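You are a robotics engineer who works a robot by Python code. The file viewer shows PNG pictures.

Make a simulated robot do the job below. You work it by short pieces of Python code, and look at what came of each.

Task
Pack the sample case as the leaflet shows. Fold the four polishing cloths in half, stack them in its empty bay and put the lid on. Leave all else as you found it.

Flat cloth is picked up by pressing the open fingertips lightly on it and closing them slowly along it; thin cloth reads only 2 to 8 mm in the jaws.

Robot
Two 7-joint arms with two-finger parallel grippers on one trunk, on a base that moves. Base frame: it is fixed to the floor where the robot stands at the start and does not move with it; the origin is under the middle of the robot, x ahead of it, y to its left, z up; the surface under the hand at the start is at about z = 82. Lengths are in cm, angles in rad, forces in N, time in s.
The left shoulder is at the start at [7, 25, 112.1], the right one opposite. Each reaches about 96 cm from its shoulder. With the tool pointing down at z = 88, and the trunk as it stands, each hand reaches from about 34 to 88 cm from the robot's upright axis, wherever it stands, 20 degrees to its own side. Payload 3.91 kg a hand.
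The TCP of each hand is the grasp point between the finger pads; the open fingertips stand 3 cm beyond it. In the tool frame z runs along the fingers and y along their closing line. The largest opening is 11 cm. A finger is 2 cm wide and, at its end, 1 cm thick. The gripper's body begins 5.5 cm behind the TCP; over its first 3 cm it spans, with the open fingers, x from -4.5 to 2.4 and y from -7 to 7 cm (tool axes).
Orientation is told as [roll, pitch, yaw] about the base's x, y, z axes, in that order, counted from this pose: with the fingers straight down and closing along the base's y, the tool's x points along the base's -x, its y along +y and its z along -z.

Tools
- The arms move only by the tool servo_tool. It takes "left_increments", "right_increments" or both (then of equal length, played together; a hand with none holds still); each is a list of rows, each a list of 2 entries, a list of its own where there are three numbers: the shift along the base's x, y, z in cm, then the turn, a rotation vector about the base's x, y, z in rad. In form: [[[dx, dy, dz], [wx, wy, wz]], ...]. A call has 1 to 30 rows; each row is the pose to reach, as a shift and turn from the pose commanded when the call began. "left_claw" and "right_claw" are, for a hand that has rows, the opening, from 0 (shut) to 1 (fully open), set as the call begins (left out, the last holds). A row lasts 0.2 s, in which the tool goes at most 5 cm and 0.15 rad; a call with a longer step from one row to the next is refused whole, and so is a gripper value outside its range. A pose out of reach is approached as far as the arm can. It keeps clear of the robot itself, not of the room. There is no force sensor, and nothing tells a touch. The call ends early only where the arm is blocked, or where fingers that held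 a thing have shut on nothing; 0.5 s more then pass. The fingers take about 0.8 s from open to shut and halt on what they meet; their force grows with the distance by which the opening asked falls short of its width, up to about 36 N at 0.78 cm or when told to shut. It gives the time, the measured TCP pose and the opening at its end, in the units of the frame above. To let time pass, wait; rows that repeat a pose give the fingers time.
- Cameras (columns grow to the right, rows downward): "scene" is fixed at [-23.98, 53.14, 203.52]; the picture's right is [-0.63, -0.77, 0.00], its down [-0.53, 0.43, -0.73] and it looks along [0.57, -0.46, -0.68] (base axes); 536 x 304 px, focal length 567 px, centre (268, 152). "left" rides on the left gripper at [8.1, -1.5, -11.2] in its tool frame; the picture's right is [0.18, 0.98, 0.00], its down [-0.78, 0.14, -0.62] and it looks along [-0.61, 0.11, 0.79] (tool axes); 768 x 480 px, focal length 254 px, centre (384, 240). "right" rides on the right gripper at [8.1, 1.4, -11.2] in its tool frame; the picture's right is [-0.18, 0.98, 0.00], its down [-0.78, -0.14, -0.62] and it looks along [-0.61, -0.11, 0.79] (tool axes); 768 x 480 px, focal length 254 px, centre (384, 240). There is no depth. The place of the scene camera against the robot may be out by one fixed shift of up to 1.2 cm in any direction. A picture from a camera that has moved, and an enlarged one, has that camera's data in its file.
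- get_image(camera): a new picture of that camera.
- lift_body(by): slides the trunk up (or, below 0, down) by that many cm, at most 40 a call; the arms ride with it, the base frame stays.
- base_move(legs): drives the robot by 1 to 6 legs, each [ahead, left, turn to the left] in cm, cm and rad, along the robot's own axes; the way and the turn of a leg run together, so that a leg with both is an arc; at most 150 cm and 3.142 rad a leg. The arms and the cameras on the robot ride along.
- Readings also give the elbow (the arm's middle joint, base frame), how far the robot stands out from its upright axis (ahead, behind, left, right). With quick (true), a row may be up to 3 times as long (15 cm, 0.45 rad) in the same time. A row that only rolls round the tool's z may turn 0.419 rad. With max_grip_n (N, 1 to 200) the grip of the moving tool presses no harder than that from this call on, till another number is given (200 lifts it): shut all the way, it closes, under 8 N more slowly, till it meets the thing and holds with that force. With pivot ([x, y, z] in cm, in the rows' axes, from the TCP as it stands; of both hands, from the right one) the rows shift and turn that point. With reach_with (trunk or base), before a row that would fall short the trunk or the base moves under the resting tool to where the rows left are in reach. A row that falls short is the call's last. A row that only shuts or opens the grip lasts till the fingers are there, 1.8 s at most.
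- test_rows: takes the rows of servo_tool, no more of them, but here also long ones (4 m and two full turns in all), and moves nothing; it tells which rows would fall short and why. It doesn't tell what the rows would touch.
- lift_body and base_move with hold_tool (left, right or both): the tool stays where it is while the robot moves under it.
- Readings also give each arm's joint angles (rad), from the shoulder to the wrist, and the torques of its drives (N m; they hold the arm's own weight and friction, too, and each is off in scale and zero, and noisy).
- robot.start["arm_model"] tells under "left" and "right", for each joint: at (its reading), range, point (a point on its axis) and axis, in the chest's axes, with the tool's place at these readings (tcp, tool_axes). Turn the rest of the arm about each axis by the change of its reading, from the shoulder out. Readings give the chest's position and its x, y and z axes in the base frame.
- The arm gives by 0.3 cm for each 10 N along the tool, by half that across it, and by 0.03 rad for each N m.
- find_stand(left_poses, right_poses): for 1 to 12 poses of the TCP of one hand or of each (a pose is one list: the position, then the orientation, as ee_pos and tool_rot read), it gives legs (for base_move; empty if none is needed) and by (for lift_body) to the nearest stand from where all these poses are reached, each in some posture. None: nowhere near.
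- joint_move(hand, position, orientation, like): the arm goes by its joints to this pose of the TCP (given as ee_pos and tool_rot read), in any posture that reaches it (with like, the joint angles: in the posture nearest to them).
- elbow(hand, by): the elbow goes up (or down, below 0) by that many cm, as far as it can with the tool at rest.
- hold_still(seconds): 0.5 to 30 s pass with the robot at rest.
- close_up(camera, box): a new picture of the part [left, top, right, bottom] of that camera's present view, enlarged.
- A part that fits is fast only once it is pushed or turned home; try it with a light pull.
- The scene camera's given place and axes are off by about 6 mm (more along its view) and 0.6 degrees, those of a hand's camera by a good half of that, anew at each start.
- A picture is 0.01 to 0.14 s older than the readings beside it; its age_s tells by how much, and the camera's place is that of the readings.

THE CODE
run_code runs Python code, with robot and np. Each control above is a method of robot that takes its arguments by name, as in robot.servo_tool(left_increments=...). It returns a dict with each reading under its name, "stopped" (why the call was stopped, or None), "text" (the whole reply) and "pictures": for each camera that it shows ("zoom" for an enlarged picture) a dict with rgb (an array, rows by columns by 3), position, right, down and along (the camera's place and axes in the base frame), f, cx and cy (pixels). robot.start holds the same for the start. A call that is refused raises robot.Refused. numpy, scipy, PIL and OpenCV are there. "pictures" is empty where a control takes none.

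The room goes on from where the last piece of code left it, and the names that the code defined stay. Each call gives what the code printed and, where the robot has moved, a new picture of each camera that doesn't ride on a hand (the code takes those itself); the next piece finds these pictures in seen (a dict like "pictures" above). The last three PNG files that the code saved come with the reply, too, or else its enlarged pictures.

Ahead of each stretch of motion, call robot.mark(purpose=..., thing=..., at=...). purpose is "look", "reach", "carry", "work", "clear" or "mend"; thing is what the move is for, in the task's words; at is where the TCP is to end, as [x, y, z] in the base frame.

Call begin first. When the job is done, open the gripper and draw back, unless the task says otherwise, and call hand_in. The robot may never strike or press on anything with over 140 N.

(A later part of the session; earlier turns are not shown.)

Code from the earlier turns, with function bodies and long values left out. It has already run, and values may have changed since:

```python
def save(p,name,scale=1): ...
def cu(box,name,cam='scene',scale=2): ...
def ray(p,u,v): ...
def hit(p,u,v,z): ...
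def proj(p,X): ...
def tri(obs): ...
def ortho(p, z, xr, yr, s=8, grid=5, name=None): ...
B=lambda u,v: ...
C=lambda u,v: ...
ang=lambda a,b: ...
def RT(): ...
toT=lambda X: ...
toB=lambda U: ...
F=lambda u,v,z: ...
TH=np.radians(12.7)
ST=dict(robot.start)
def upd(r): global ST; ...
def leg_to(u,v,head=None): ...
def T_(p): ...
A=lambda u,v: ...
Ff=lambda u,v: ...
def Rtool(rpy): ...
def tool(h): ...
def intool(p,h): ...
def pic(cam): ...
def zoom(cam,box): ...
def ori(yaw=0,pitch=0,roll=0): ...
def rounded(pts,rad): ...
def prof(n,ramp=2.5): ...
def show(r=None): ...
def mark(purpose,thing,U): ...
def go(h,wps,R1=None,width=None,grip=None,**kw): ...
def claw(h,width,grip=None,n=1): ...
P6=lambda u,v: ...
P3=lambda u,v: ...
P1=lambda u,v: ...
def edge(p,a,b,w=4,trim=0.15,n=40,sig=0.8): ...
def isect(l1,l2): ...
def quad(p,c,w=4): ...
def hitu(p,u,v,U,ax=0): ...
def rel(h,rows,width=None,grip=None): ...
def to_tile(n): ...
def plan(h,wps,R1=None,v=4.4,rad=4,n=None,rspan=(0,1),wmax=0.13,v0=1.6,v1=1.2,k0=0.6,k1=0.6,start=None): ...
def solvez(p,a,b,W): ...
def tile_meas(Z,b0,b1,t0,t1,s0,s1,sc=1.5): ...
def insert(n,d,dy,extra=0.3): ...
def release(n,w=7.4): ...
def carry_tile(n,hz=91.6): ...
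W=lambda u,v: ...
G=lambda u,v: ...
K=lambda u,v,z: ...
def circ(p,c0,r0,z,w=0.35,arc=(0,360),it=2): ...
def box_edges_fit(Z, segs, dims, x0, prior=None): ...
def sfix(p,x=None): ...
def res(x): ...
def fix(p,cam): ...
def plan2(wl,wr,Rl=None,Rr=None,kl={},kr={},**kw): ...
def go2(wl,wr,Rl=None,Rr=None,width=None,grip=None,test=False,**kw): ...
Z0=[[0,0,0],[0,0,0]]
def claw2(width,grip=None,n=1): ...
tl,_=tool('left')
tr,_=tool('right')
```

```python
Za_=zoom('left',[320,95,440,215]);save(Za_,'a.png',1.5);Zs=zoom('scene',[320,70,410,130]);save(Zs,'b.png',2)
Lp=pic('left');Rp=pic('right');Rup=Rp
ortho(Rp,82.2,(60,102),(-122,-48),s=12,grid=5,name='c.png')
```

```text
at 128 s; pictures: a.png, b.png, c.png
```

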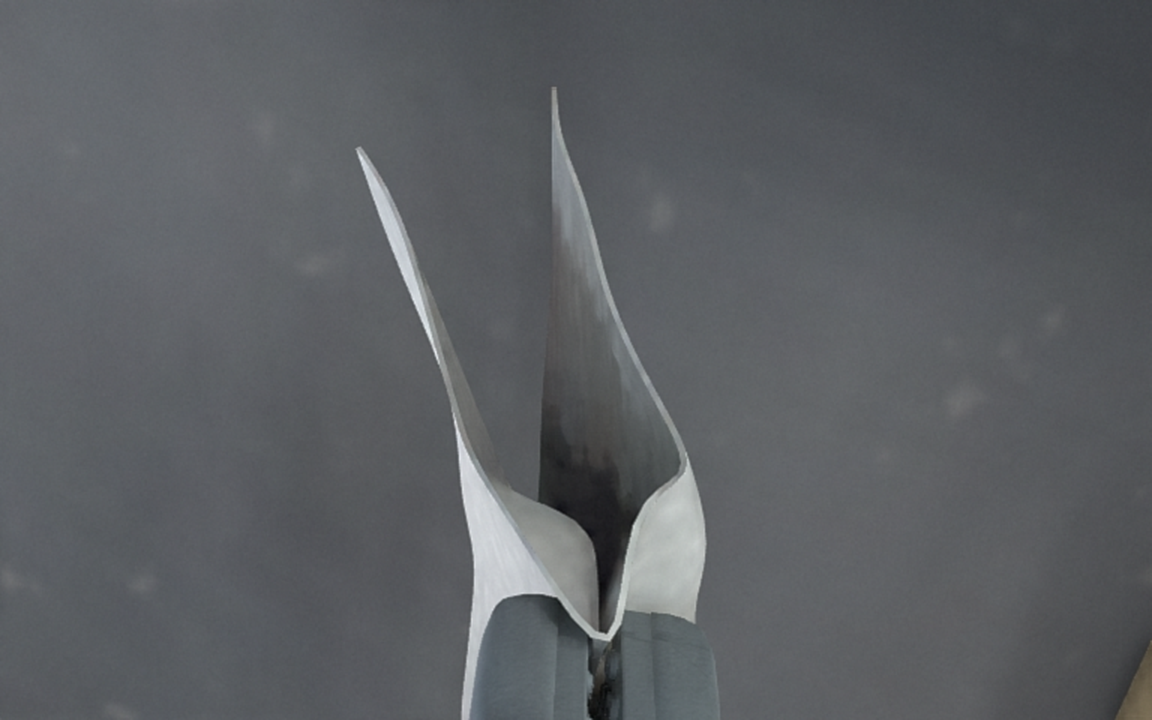

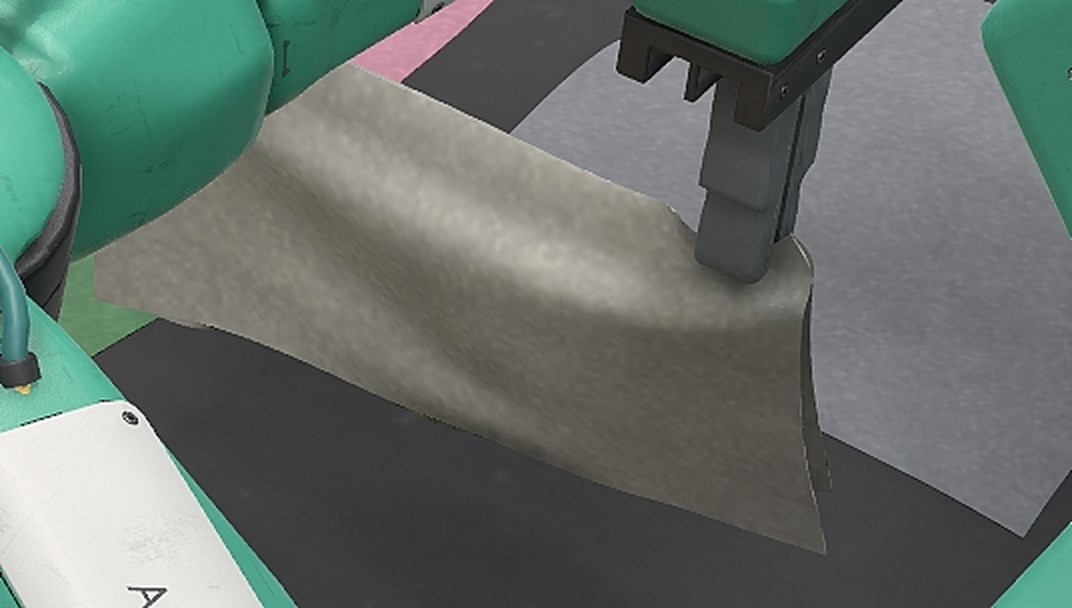

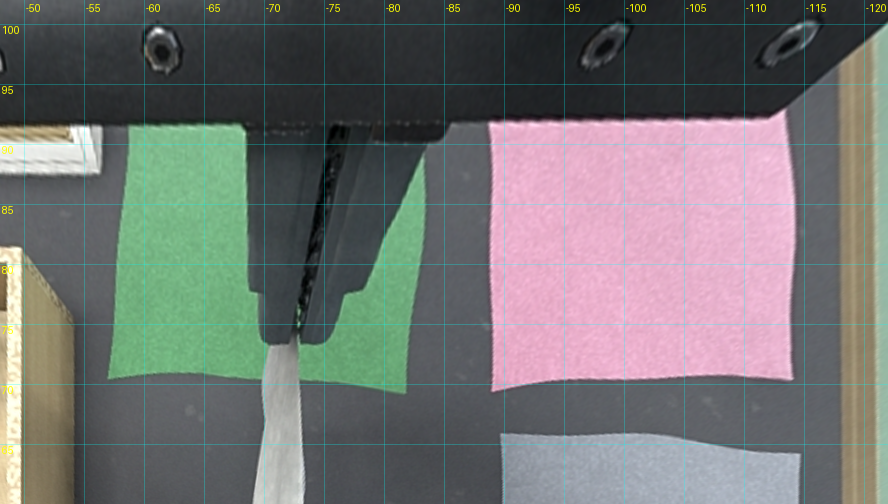

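```python
print(tri([(Za_,554/1.5,87/1.5),(Zs,827/2,555/2)]),tri([(Za_,358/1.5,148/1.5),(Zs,832/2,491/2)]))
print('far corner',hitu(Zs,96/2,301/2,-70.3,ax=1))
tl,_=tool('left');tr,_=tool('right');off=tr-tl;off[1]=0;print(off)
def pair(path,ul):
    wl=[[ul,v,z] for v,z in path];return wl,[list(np.array(p)+off) for p in wl]
wl,wr=pair([(-52,105.2),(-33,104),(-29,96.3),(-22,91.5),(-17.8,86.3)],50.4)
go2(wl,wr,ori(),ori(),test=True)
```

```text
(array([ 40.63, -71.74,  92.36]), [0.02, 0.02]) (array([ 41.96, -74.49,  92.38]), [0.0, 0.0])
far corner [ 65.99 -70.3   90.67]
[19.6   0.   -0.03]
every row is in reach
at 128 s; pictures: scene
```

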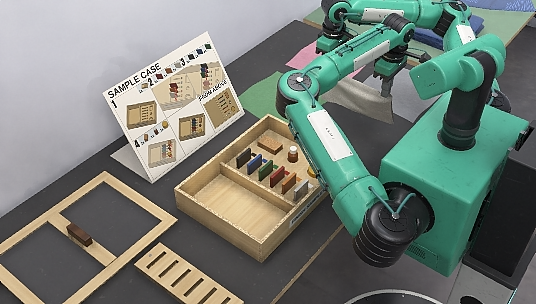

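```python
UL=50.7
mark('carry','white polishing cloth',[UL,-17.7,86.2])
wl,wr=pair([(-54,105.2),(-30.5,104.6),(-27.3,97.5),(-24.8,94.3)],UL)
go2(wl,wr,ori(),ori(),v=3.6,rad=[8,4,3],v0=0.9,v1=0.9,k0=0.35,k1=0.2)
save(zoom('left',[250,70,510,235]),'a.png',1.2);save(pic('right'),'b.png');save(zoom('scene',[170,120,330,250]),'c.png',2)
```

```text
left [ 50.66 -24.5   94.27] rpy [-0.009, 0.002, 0.003] w 0.19 elbow [ 44.18  11.86 110.4 ] | right [ 70.35 -24.59  94.19] rpy [0.003, 0.003, -0.004] w 0.19 elbow [ 54.95 -58.73 113.3 ] | clock 132.1 stopped None
at 132 s; pictures: scene, a.png, b.png, c.png
```

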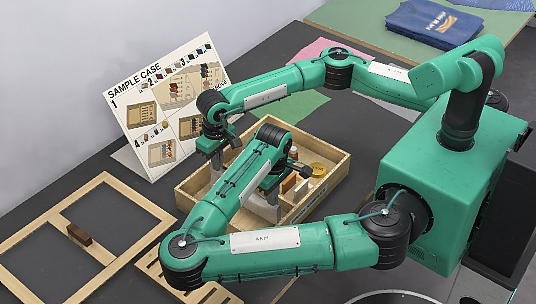

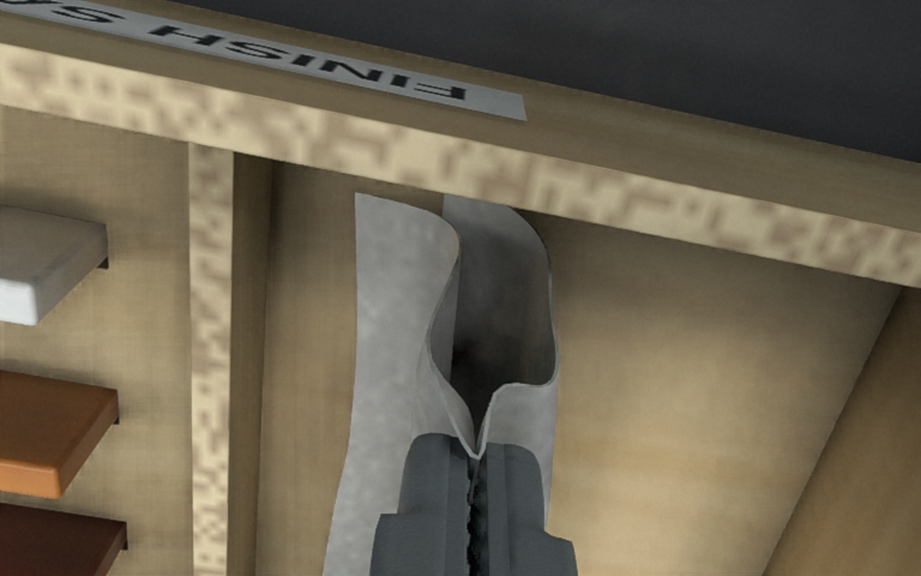

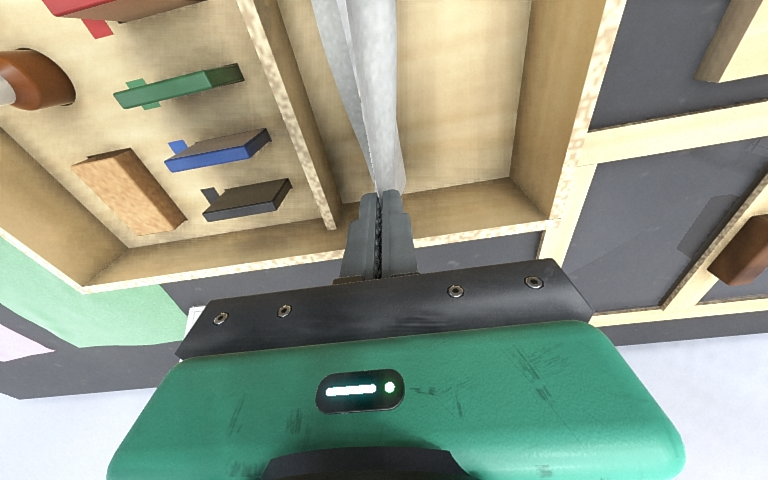

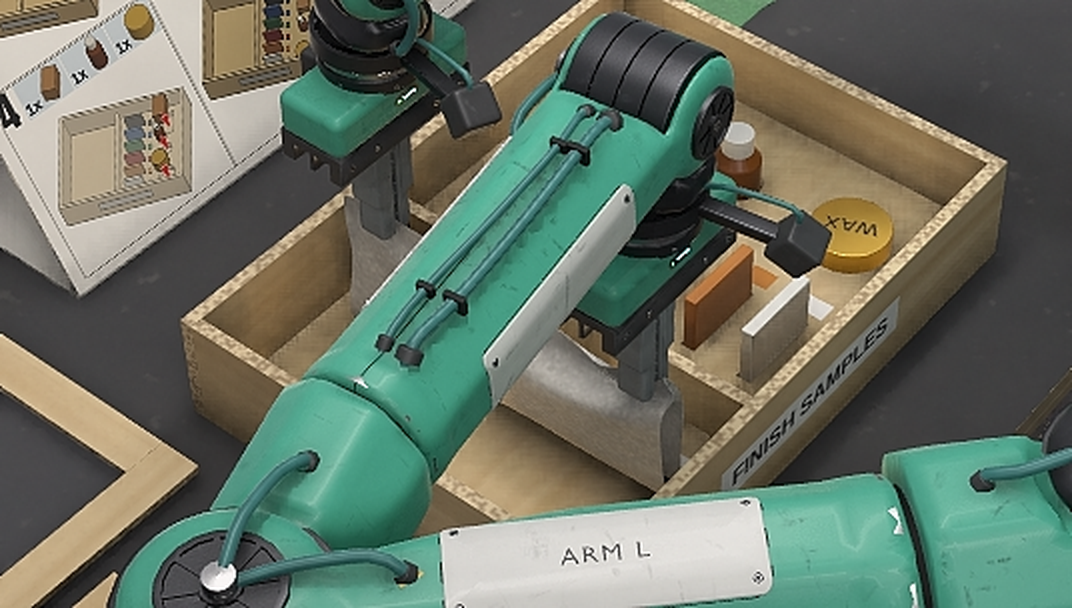

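```python
save(zoom('right',[290,60,450,220]),'a.png',1.5);save(zoom('scene',[195,150,255,200]),'b.png',2)
```

```text
at 132 s; pictures: a.png, b.png
```

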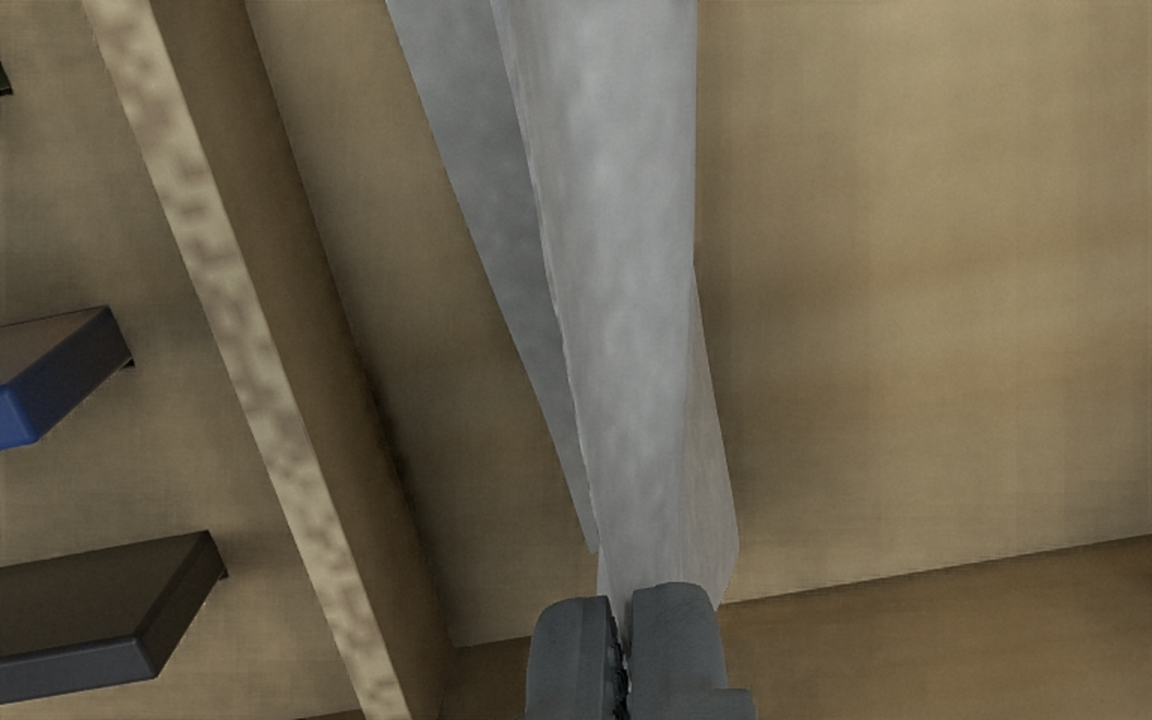

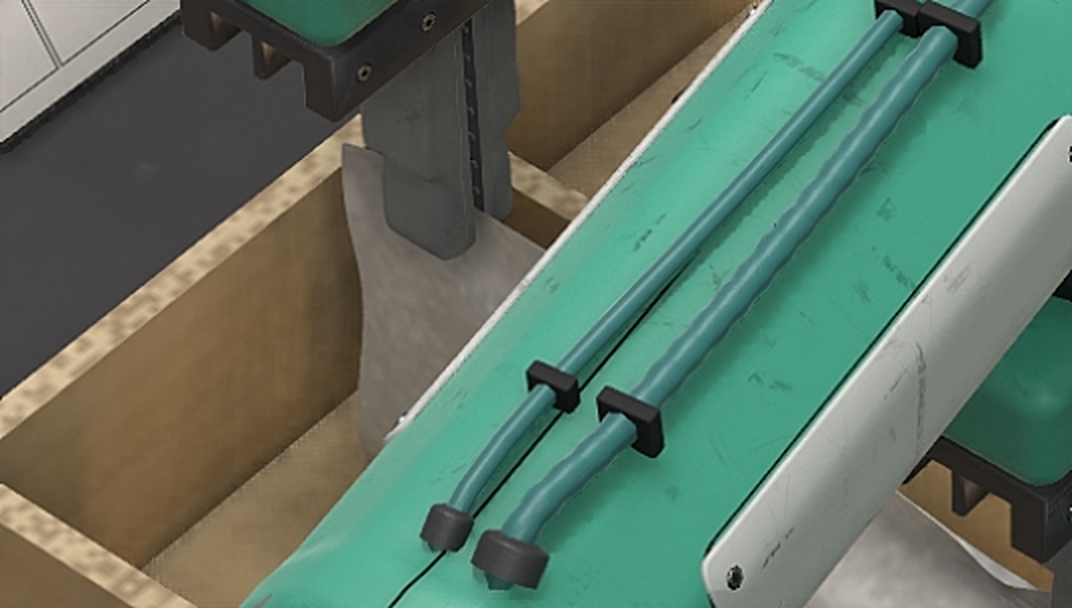

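```python
mark('mend','white polishing cloth',[UL,-26.5,93.9])
wl,wr=pair([(-26.3,97.2),(-30.6,97.2),(-29.6,95.9),(-26.5,93.9)],UL)
go2(wl,wr,ori(),ori(),v=1.4,rad=[2,0.8,1],v0=0.9,v1=0.8)
save(zoom('left',[250,70,510,235]),'a.png',1.2);save(zoom('right',[260,20,480,240]),'b.png',1.2);save(zoom('scene',[170,120,330,250]),'c.png',2)
```

```text
left [ 50.75 -26.67  93.85] rpy [0.005, 0.0, 0.003] w 0.19 elbow [ 46.18   9.79 110.52] | right [ 70.26 -26.62  93.93] rpy [-0.002, -0.007, 0.005] w 0.19 elbow [ 55.33 -60.97 113.29] | clock 134.7 stopped None
at 135 s; pictures: scene, a.png, b.png, c.png
```

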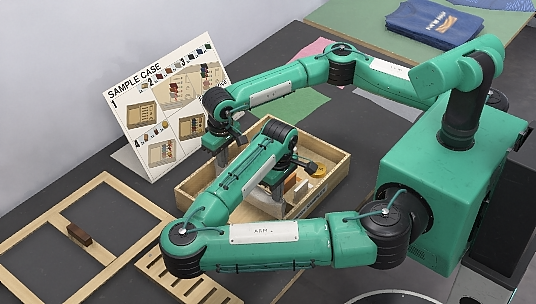

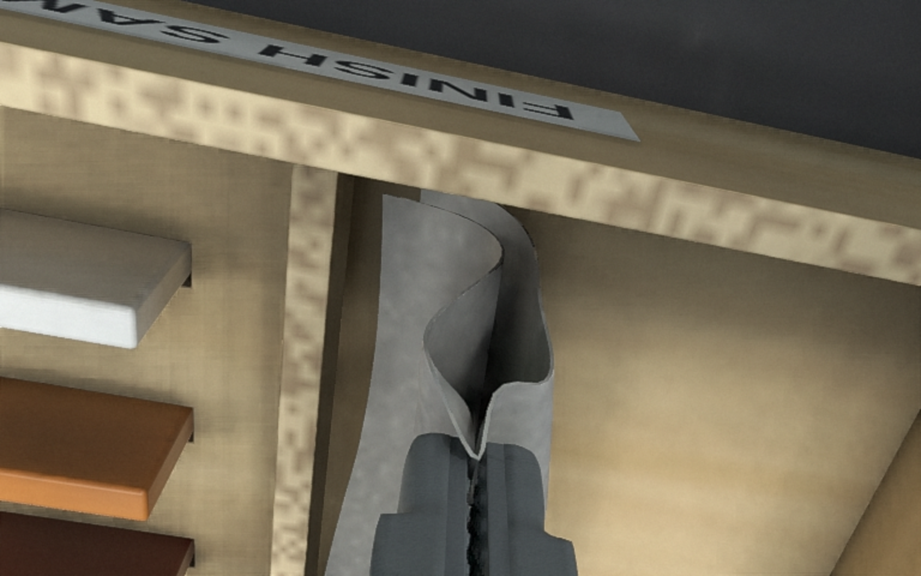

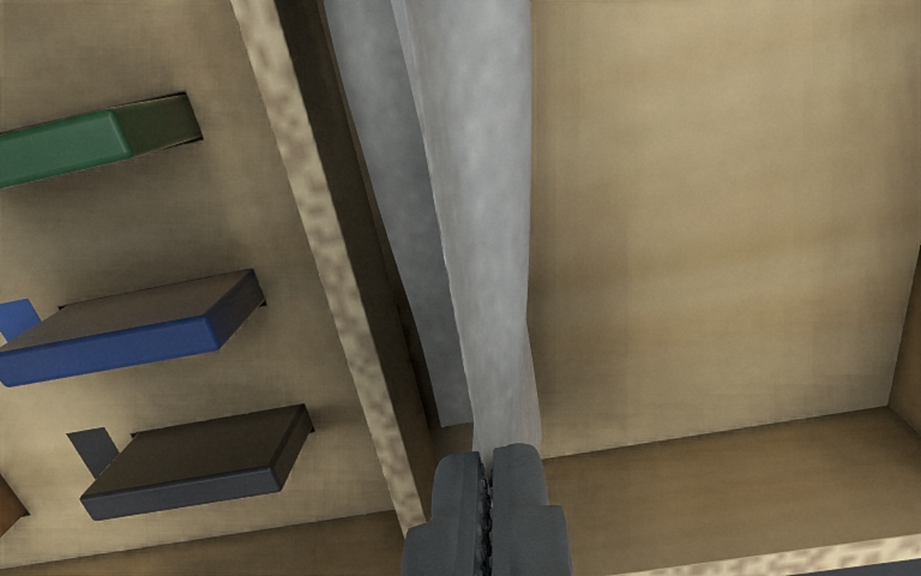

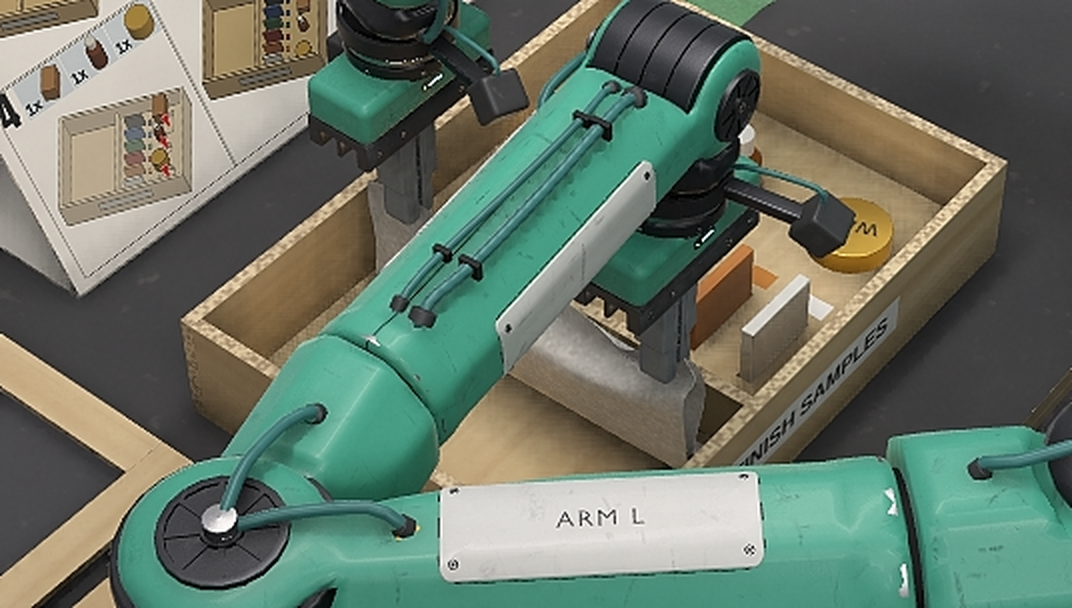

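```python
mark('carry','white polishing cloth',[UL,-17.5,86.3])
wl,wr=pair([(-21.5,90.3),(-18.3,87.2),(-17.4,86.3)],UL)
go2(wl,wr,ori(),ori(),v=1.6,rad=[2,1],v0=1.0,v1=0.6)
save(zoom('left',[200,70,520,270]),'a.png',1.2);save(zoom('right',[180,0,520,240]),'b.png',1.2);save(zoom('scene',[170,120,330,250]),'c.png',2)
```

```text
left [ 50.7  -17.38  86.33] rpy [0.0, -0.005, -0.006] w 0.19 elbow [ 37.47  17.09 108.11] | right [ 70.28 -17.36  86.19] rpy [-0.002, 0.005, -0.006] w 0.19 elbow [ 51.96 -49.74 108.71] | clock 137.0 stopped None
at 137 s; pictures: scene, a.png, b.png, c.png
```

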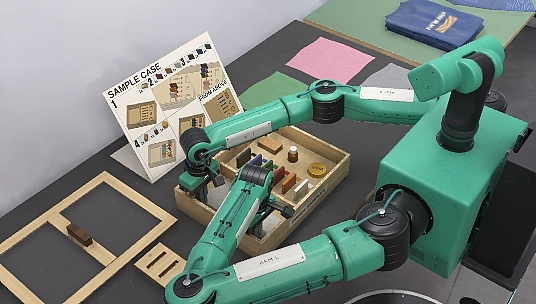

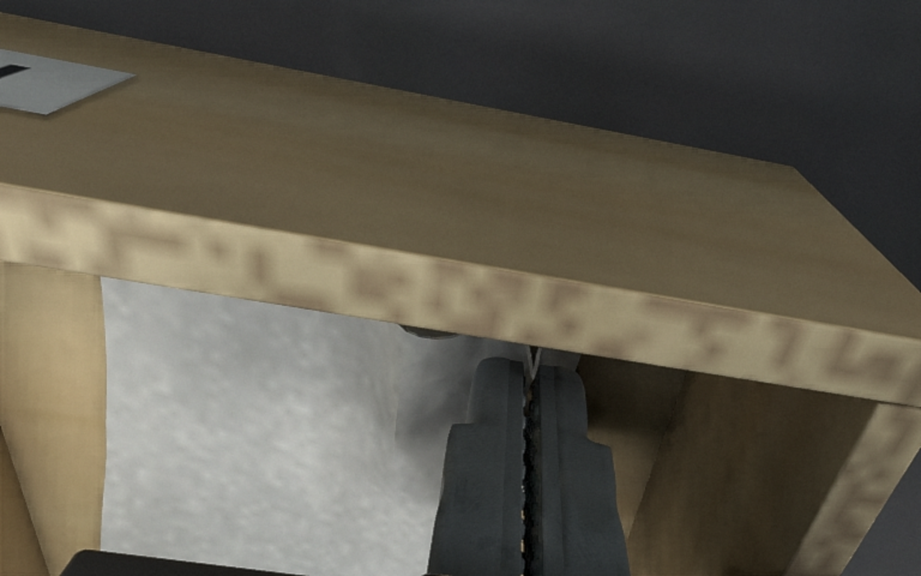

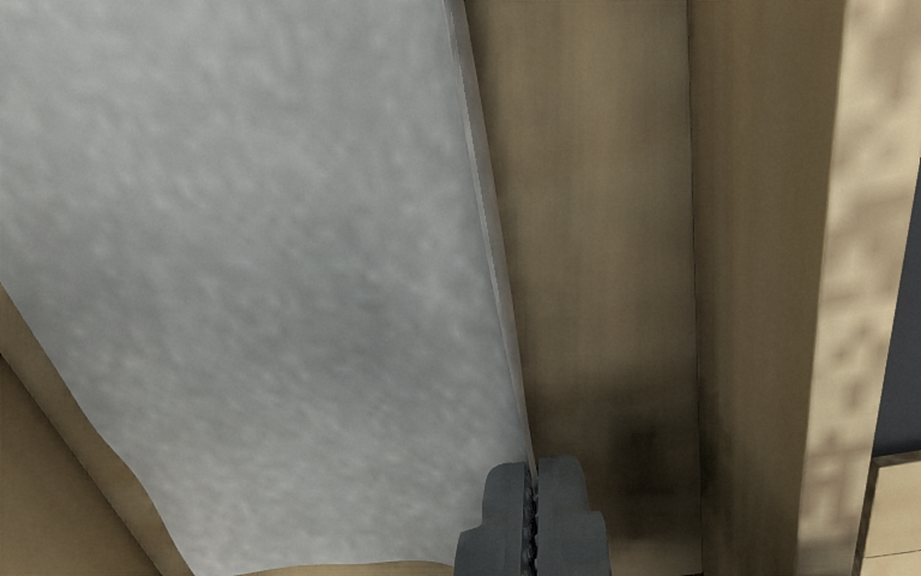

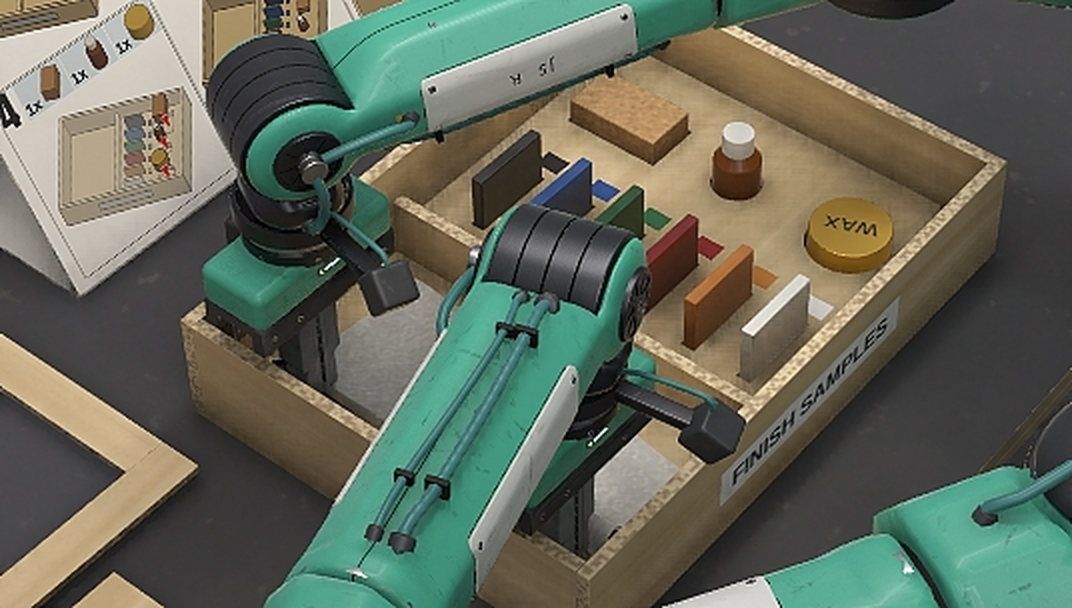

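```python
mark('clear','white polishing cloth',tool('left')[0])
claw2(2.6)
save(zoom('left',[200,70,520,270]),'a.png',1.2);save(zoom('right',[180,0,520,240]),'b.png',1.2)
```

```text
left [ 50.7  -17.58  86.3 ] rpy [0.0, -0.003, -0.006] w 2.58 elbow [ 37.65  16.94 108.  ] | right [ 70.36 -17.57  86.24] rpy [-0.003, 0.005, -0.006] w 2.58 elbow [ 52.   -49.95 108.71] | clock 138.3 stopped None
at 138 s; pictures: scene, a.png, b.png
```

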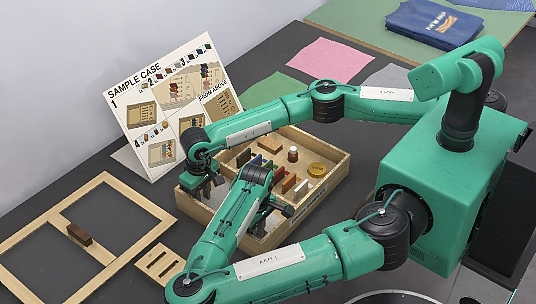

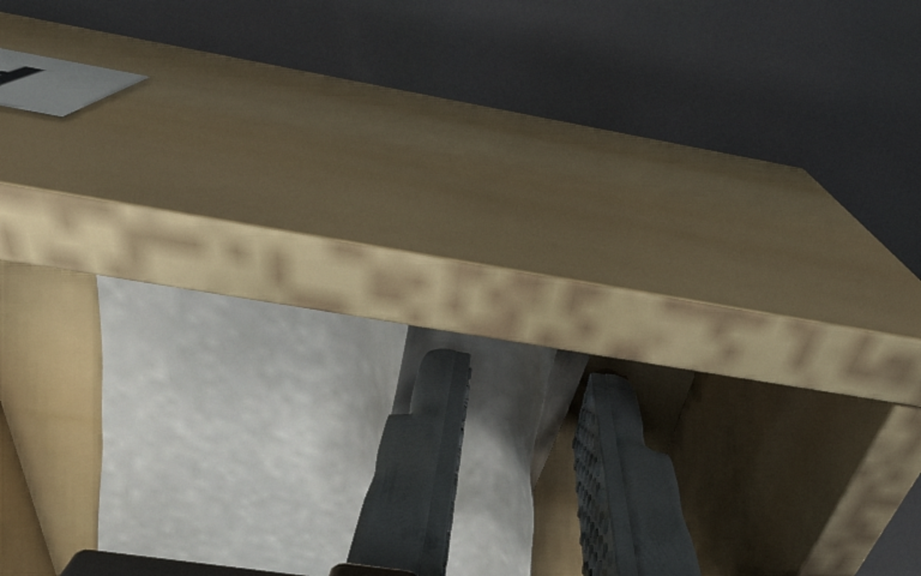

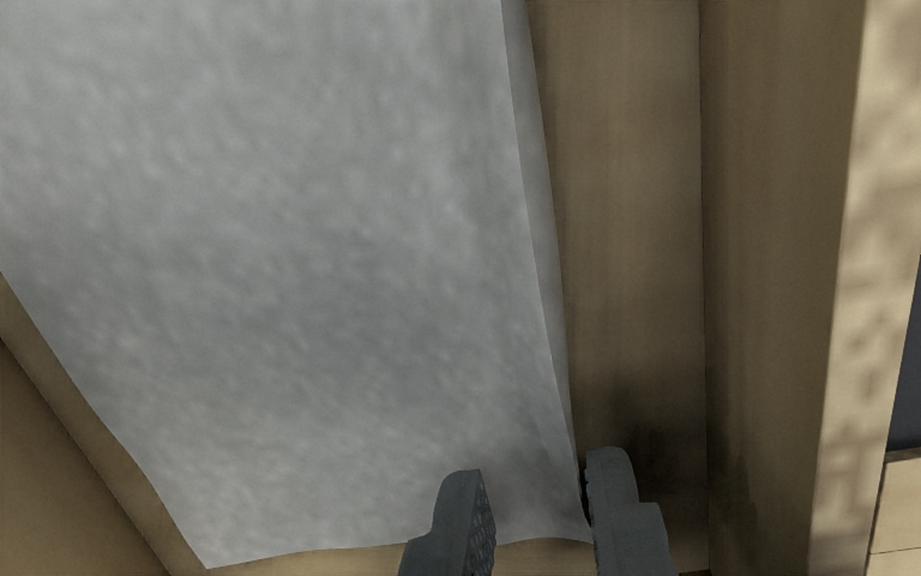

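```python
mark('clear','white polishing cloth',[50.7,-23,99])
wl,wr=pair([(-17.6,94),(-23,99)],UL)
go2(wl,wr,ori(),ori(),v=3.2,rad=3,v0=1.2)
Lq=pic('left');Rq=pic('right')
ortho(Lq,82.9,(42,80),(-36,-8),s=20,grid=5,name='a.png');ortho(Rq,82.9,(42,80),(-36,-8),s=20,grid=5,name='b.png');save(zoom('left',[240,60,560,270]),'c.png',1.2)
```

```text
left [ 50.65 -22.93  99.01] rpy [-0.004, 0.003, 0.003] w 2.58 elbow [ 43.1   12.96 113.51] | right [ 70.28 -22.93  99.03] rpy [0.0, -0.004, 0.007] w 2.58 elbow [ 54.34 -56.72 115.8 ] | clock 140.0 stopped None
at 140 s; pictures: scene, a.png, b.png, c.png
```

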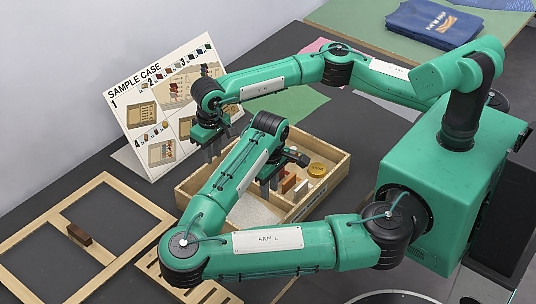

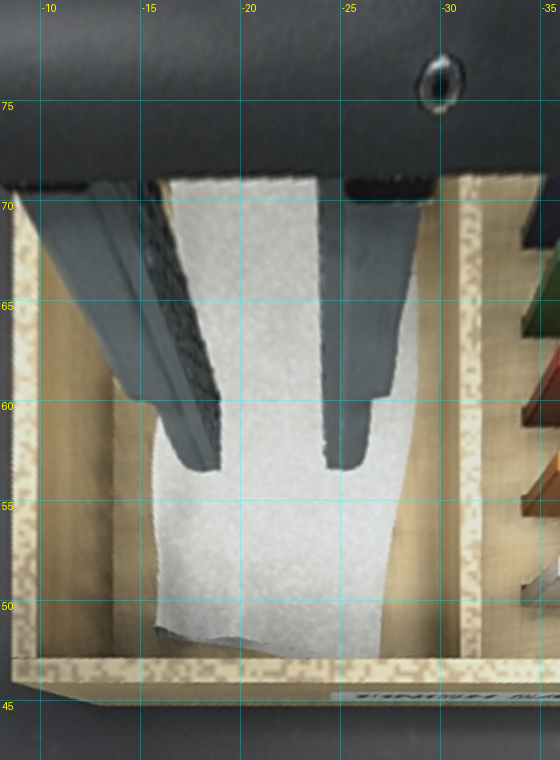

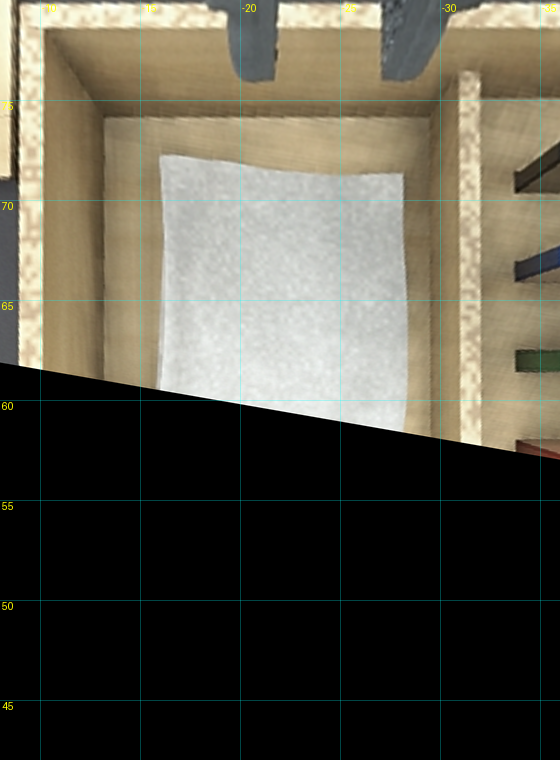

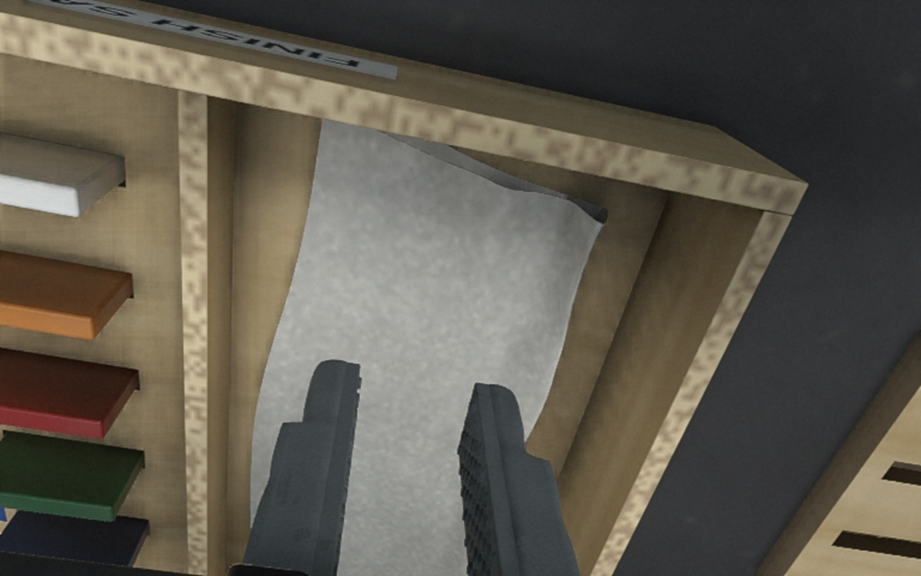

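```python
def base_to(u,v):
    r=upd(robot.base_move(legs=[leg_to(u,v)]));show();x=ST['robot x, y, heading'];print('base',toT([x[0],x[1],0]),x[2]-TH)
    if r['stopped']:print(r['text'])
GL,GR=[43.4,-100.8],[62.9,-102.2];gy=-0.07
mark('reach','grey polishing cloth',GL+[85])
base_to(9,-76)
tl,_=tool('left');tr,_=tool('right')
wl=[GL+[97],GL+[89]];wr=[GR+[97],GR+[89]]
go2(wl,wr,ori(gy),ori(gy),test=True,rad=7)
go2(wl,wr,ori(gy),ori(gy),width=4.2,rad=7)
Lh=pic('left');Rh=pic('right')
ortho(Lh,82.2,(34,72),(-119,-84),s=20,grid=5,name='a.png');ortho(Rh,82.2,(34,72),(-119,-84),s=20,grid=5,name='b.png')
```

```text
left [ 50.73 -57.13  99.  ] rpy [-0.007, 0.001, 0.012] w 2.58 elbow [ 42.75 -21.42 113.41] | right [ 70.32 -56.89  98.96] rpy [-0.002, -0.003, 0.017] w 2.58 elbow [ 54.74 -90.95 115.79] | clock 142.4 stopped None
base [  9.13 -76.19   0.  ] 0.0013431849967201759
every row is in reach
left [  43.42 -100.98   88.97] rpy [0.005, 0.0, -0.066] w 4.2 elbow [ 53.52 -65.47 110.61] | right [  62.95 -102.26   88.99] rpy [0.003, -0.003, -0.072] w 4.2 elbow [  41.3  -132.42  110.81] | clock 146.4 stopped None
at 146 s; pictures: scene, a.png, b.png
```

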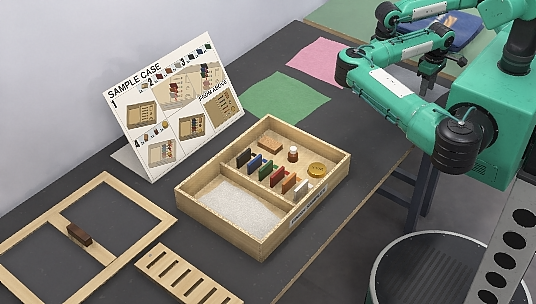

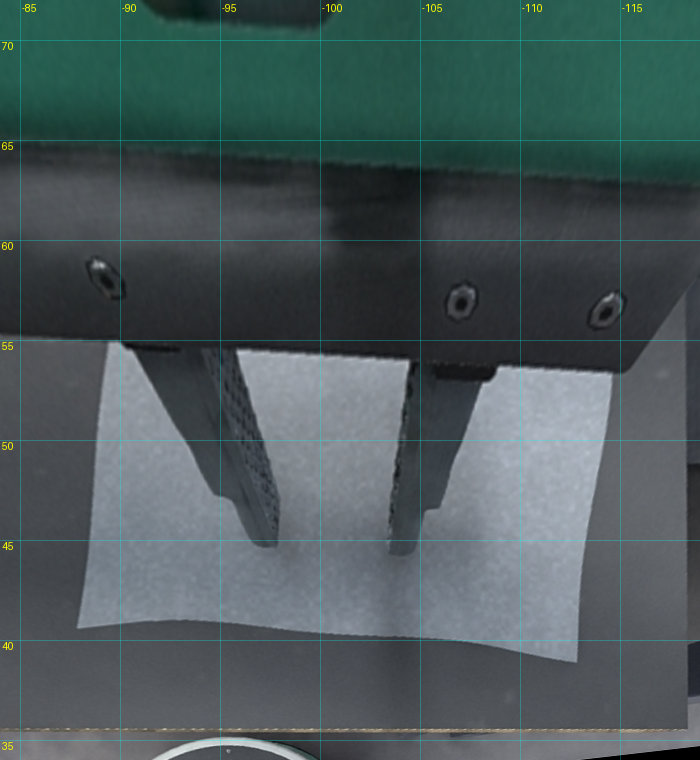

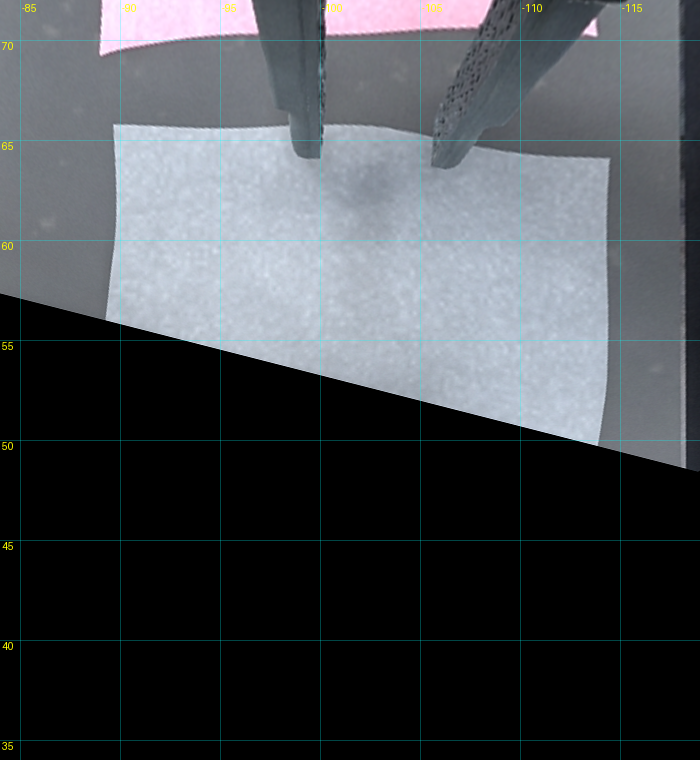

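```python
SB1=zoom('scene',[170,150,300,260]);SLid=zoom('scene',[0,160,190,304])
def pinch(name,pl,pr,yaw,z=84.95):
    mark('reach',name,pl+[z])
    go2([pl+[87],pl+[z]],[pr+[87],pr+[z]],ori(yaw),ori(yaw),rad=1,v=1.5,v1=0.4)
    print('give',tool('left')[0][2]-z,tool('right')[0][2]-z)
def close(name):
    mark('work',name,tool('left')[0]);claw2(0,grip=7.5)
    save(zoom('left',[240,90,540,280]),'a.png',1.0);save(zoom('right',[230,90,530,280]),'b.png',1.0)
pinch('grey polishing cloth',[43.15,-100.65],[62.8,-102.1],gy)
if min(tool('left')[0][2],tool('right')[0][2])>85.02: close('grey polishing cloth')
save(SB1,'c.png',2)
```

```text
left [  43.1  -100.68   85.15] rpy [0.0, -0.005, -0.075] w 4.2 elbow [ 53.47 -65.24 108.4 ] | right [  62.76 -102.11   85.08] rpy [-0.0, 0.004, -0.072] w 4.2 elbow [  41.58 -132.17  109.11] | clock 147.7 stopped None
give 0.20000000000000284 0.12999999999999545
left [  43.15 -100.68   85.15] rpy [-0.002, 0.007, -0.077] w 0.21 elbow [ 53.51 -65.17 108.2 ] | right [  62.78 -102.13   85.08] rpy [0.005, 0.0, -0.069] w 0.21 elbow [  41.44 -132.26  109.11] | clock 151.0 stopped None
at 151 s; pictures: scene, a.png, b.png, c.png
```

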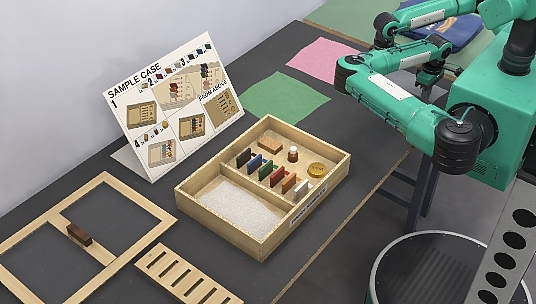

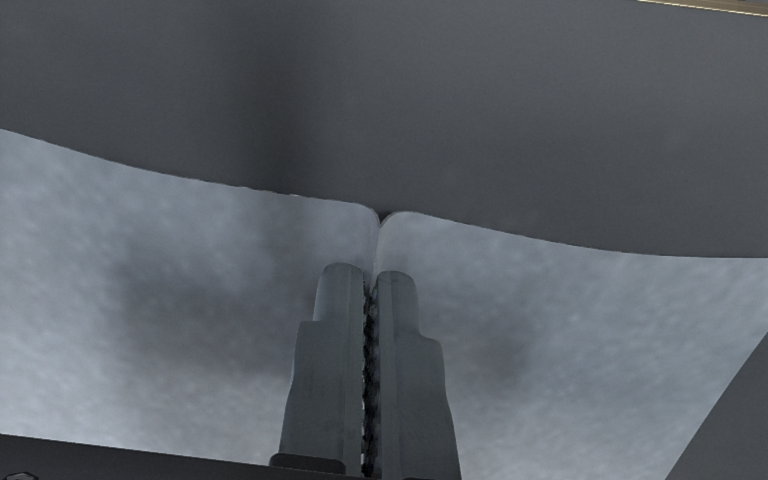

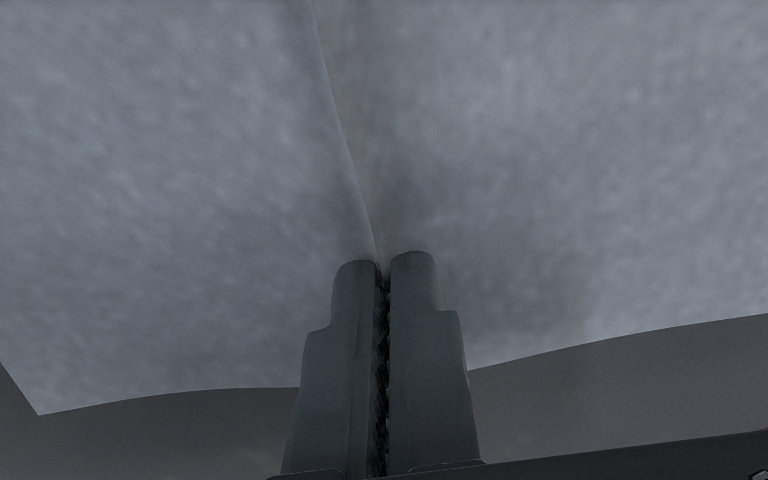

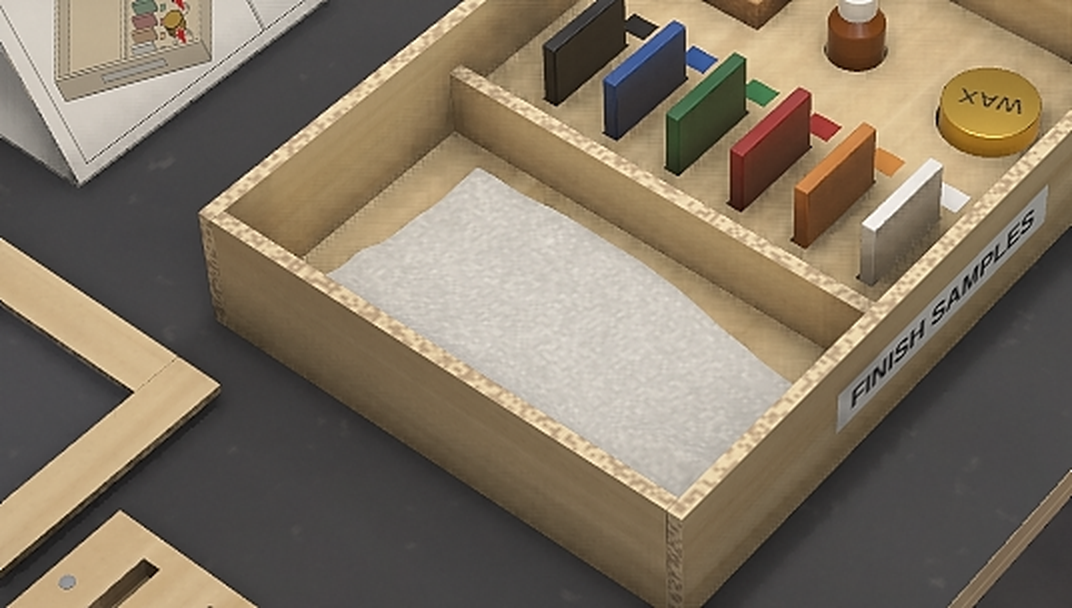

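```python
def lift(name,u,v):
    global off
    tl,_=tool('left');tr,_=tool('right');off=np.array([np.linalg.norm((tr-tl)[:2]),0,0])
    mark('work',name,[u,v,105.2])
    go2([[tl[0],tl[1],102],[u,v,105.3]],[[tr[0],tr[1],102],[u+off[0],v,105.3]],ori(),ori(),grip=20,v=3.2,v0=0.8,v1=0.8,k0=0.4,k1=0.35,rad=6,rspan=(0.3,1))
UL=51.2
lift('grey polishing cloth',49.3,-84)
save(zoom('left',[320,95,440,215]),'b.png',1.0)
assert ST['stopped'] is None and min(ST['left_gripper_width'],ST['right_gripper_width'])>0.1
mark('carry','grey polishing cloth',[UL,-17.5,86.8])
base_to(11,-40.8)
save(zoom('left',[320,95,440,215]),'a.png',1.0);save(pic('right'),'c.png')
```

```text
left [ 49.28 -83.94 105.23] rpy [-0.0, -0.009, -0.004] w 0.19 elbow [ 55.59 -48.11 117.5 ] | right [ 69.   -84.   105.19] rpy [-0.004, 0.005, -0.002] w 0.19 elbow [  52.55 -116.71  118.32] | clock 154.6 stopped None
left [ 51.07 -49.48 105.16] rpy [0.0, -0.009, 0.006] w 0.19 elbow [ 57.37 -13.74 117.49] | right [ 70.77 -49.42 105.17] rpy [-0.005, 0.002, 0.0] w 0.19 elbow [ 54.48 -82.2  118.32] | clock 157.7 stopped None
base [ 10.89 -41.75   0.  ] 0.00634318499672018
at 159 s; pictures: scene, b.png, a.png, c.png
```

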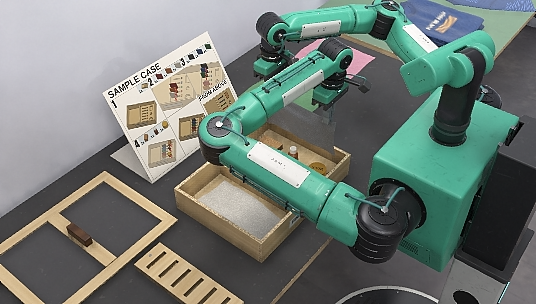

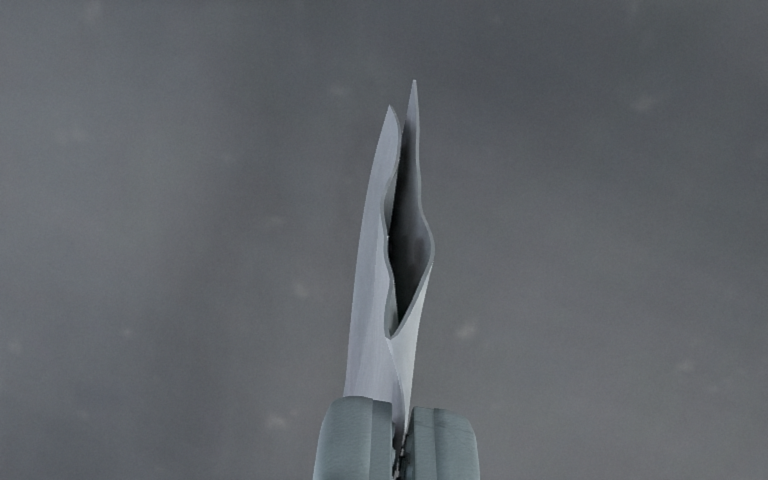

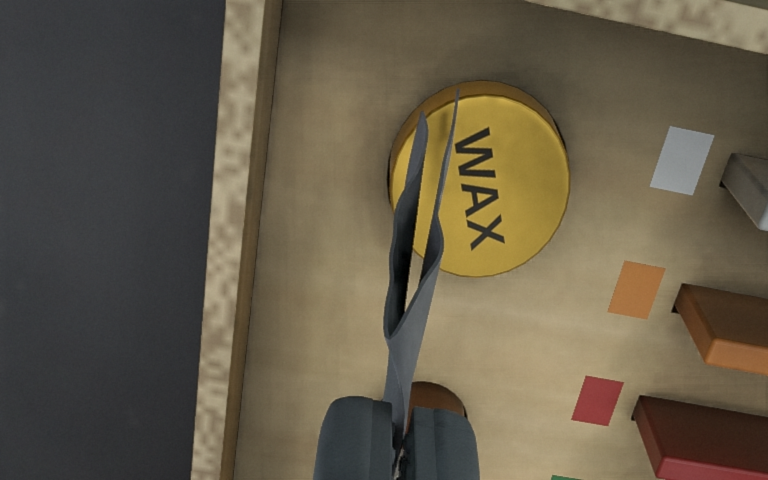

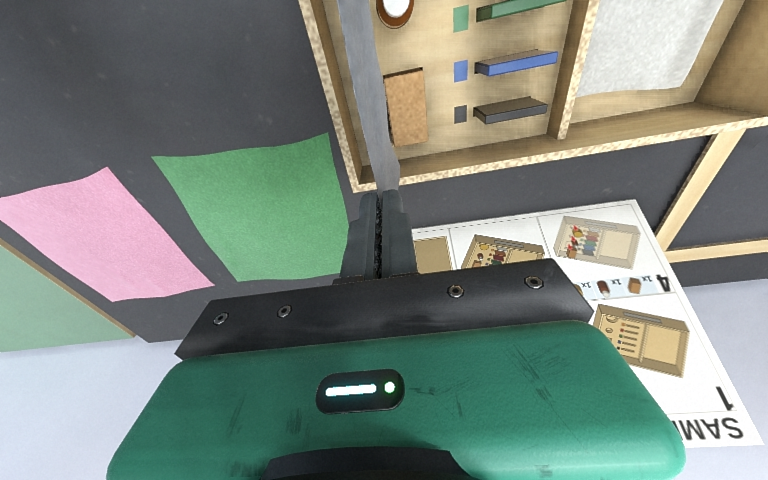

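```python
def lay1(name,dz):
    mark('carry',name,[UL,-17.5,86.3+dz])
    wl,wr=pair([(-28.7,105),(-28.9,99.5),(-29.9,96.6+dz*0.5),(-29.3,95.8+dz*0.5),(-26.5,93.9+dz)],UL)
    go2(wl,wr,ori(),ori(),v=3.0,rad=[5,2,0.6,1],v0=0.9,v1=0.9,k0=0.35,k1=0.12)
    save(zoom('left',[250,70,510,235]),'a.png',1.2);save(zoom('right',[260,20,480,240]),'b.png',1.2);save(zoom('scene',[170,120,330,250]),'c.png',2)
UL=51.0
lay1('grey polishing cloth',0.3)
```

```text
left [ 51.   -26.34  94.18] rpy [-0.002, -0.005, 0.006] w 0.19 elbow [ 47.21  10.27 110.6 ] | right [ 70.6  -26.37  94.18] rpy [0.0, 0.0, -0.002] w 0.19 elbow [ 57.68 -61.49 113.19] | clock 162.6 stopped None
at 163 s; pictures: scene, a.png, b.png, c.png
```

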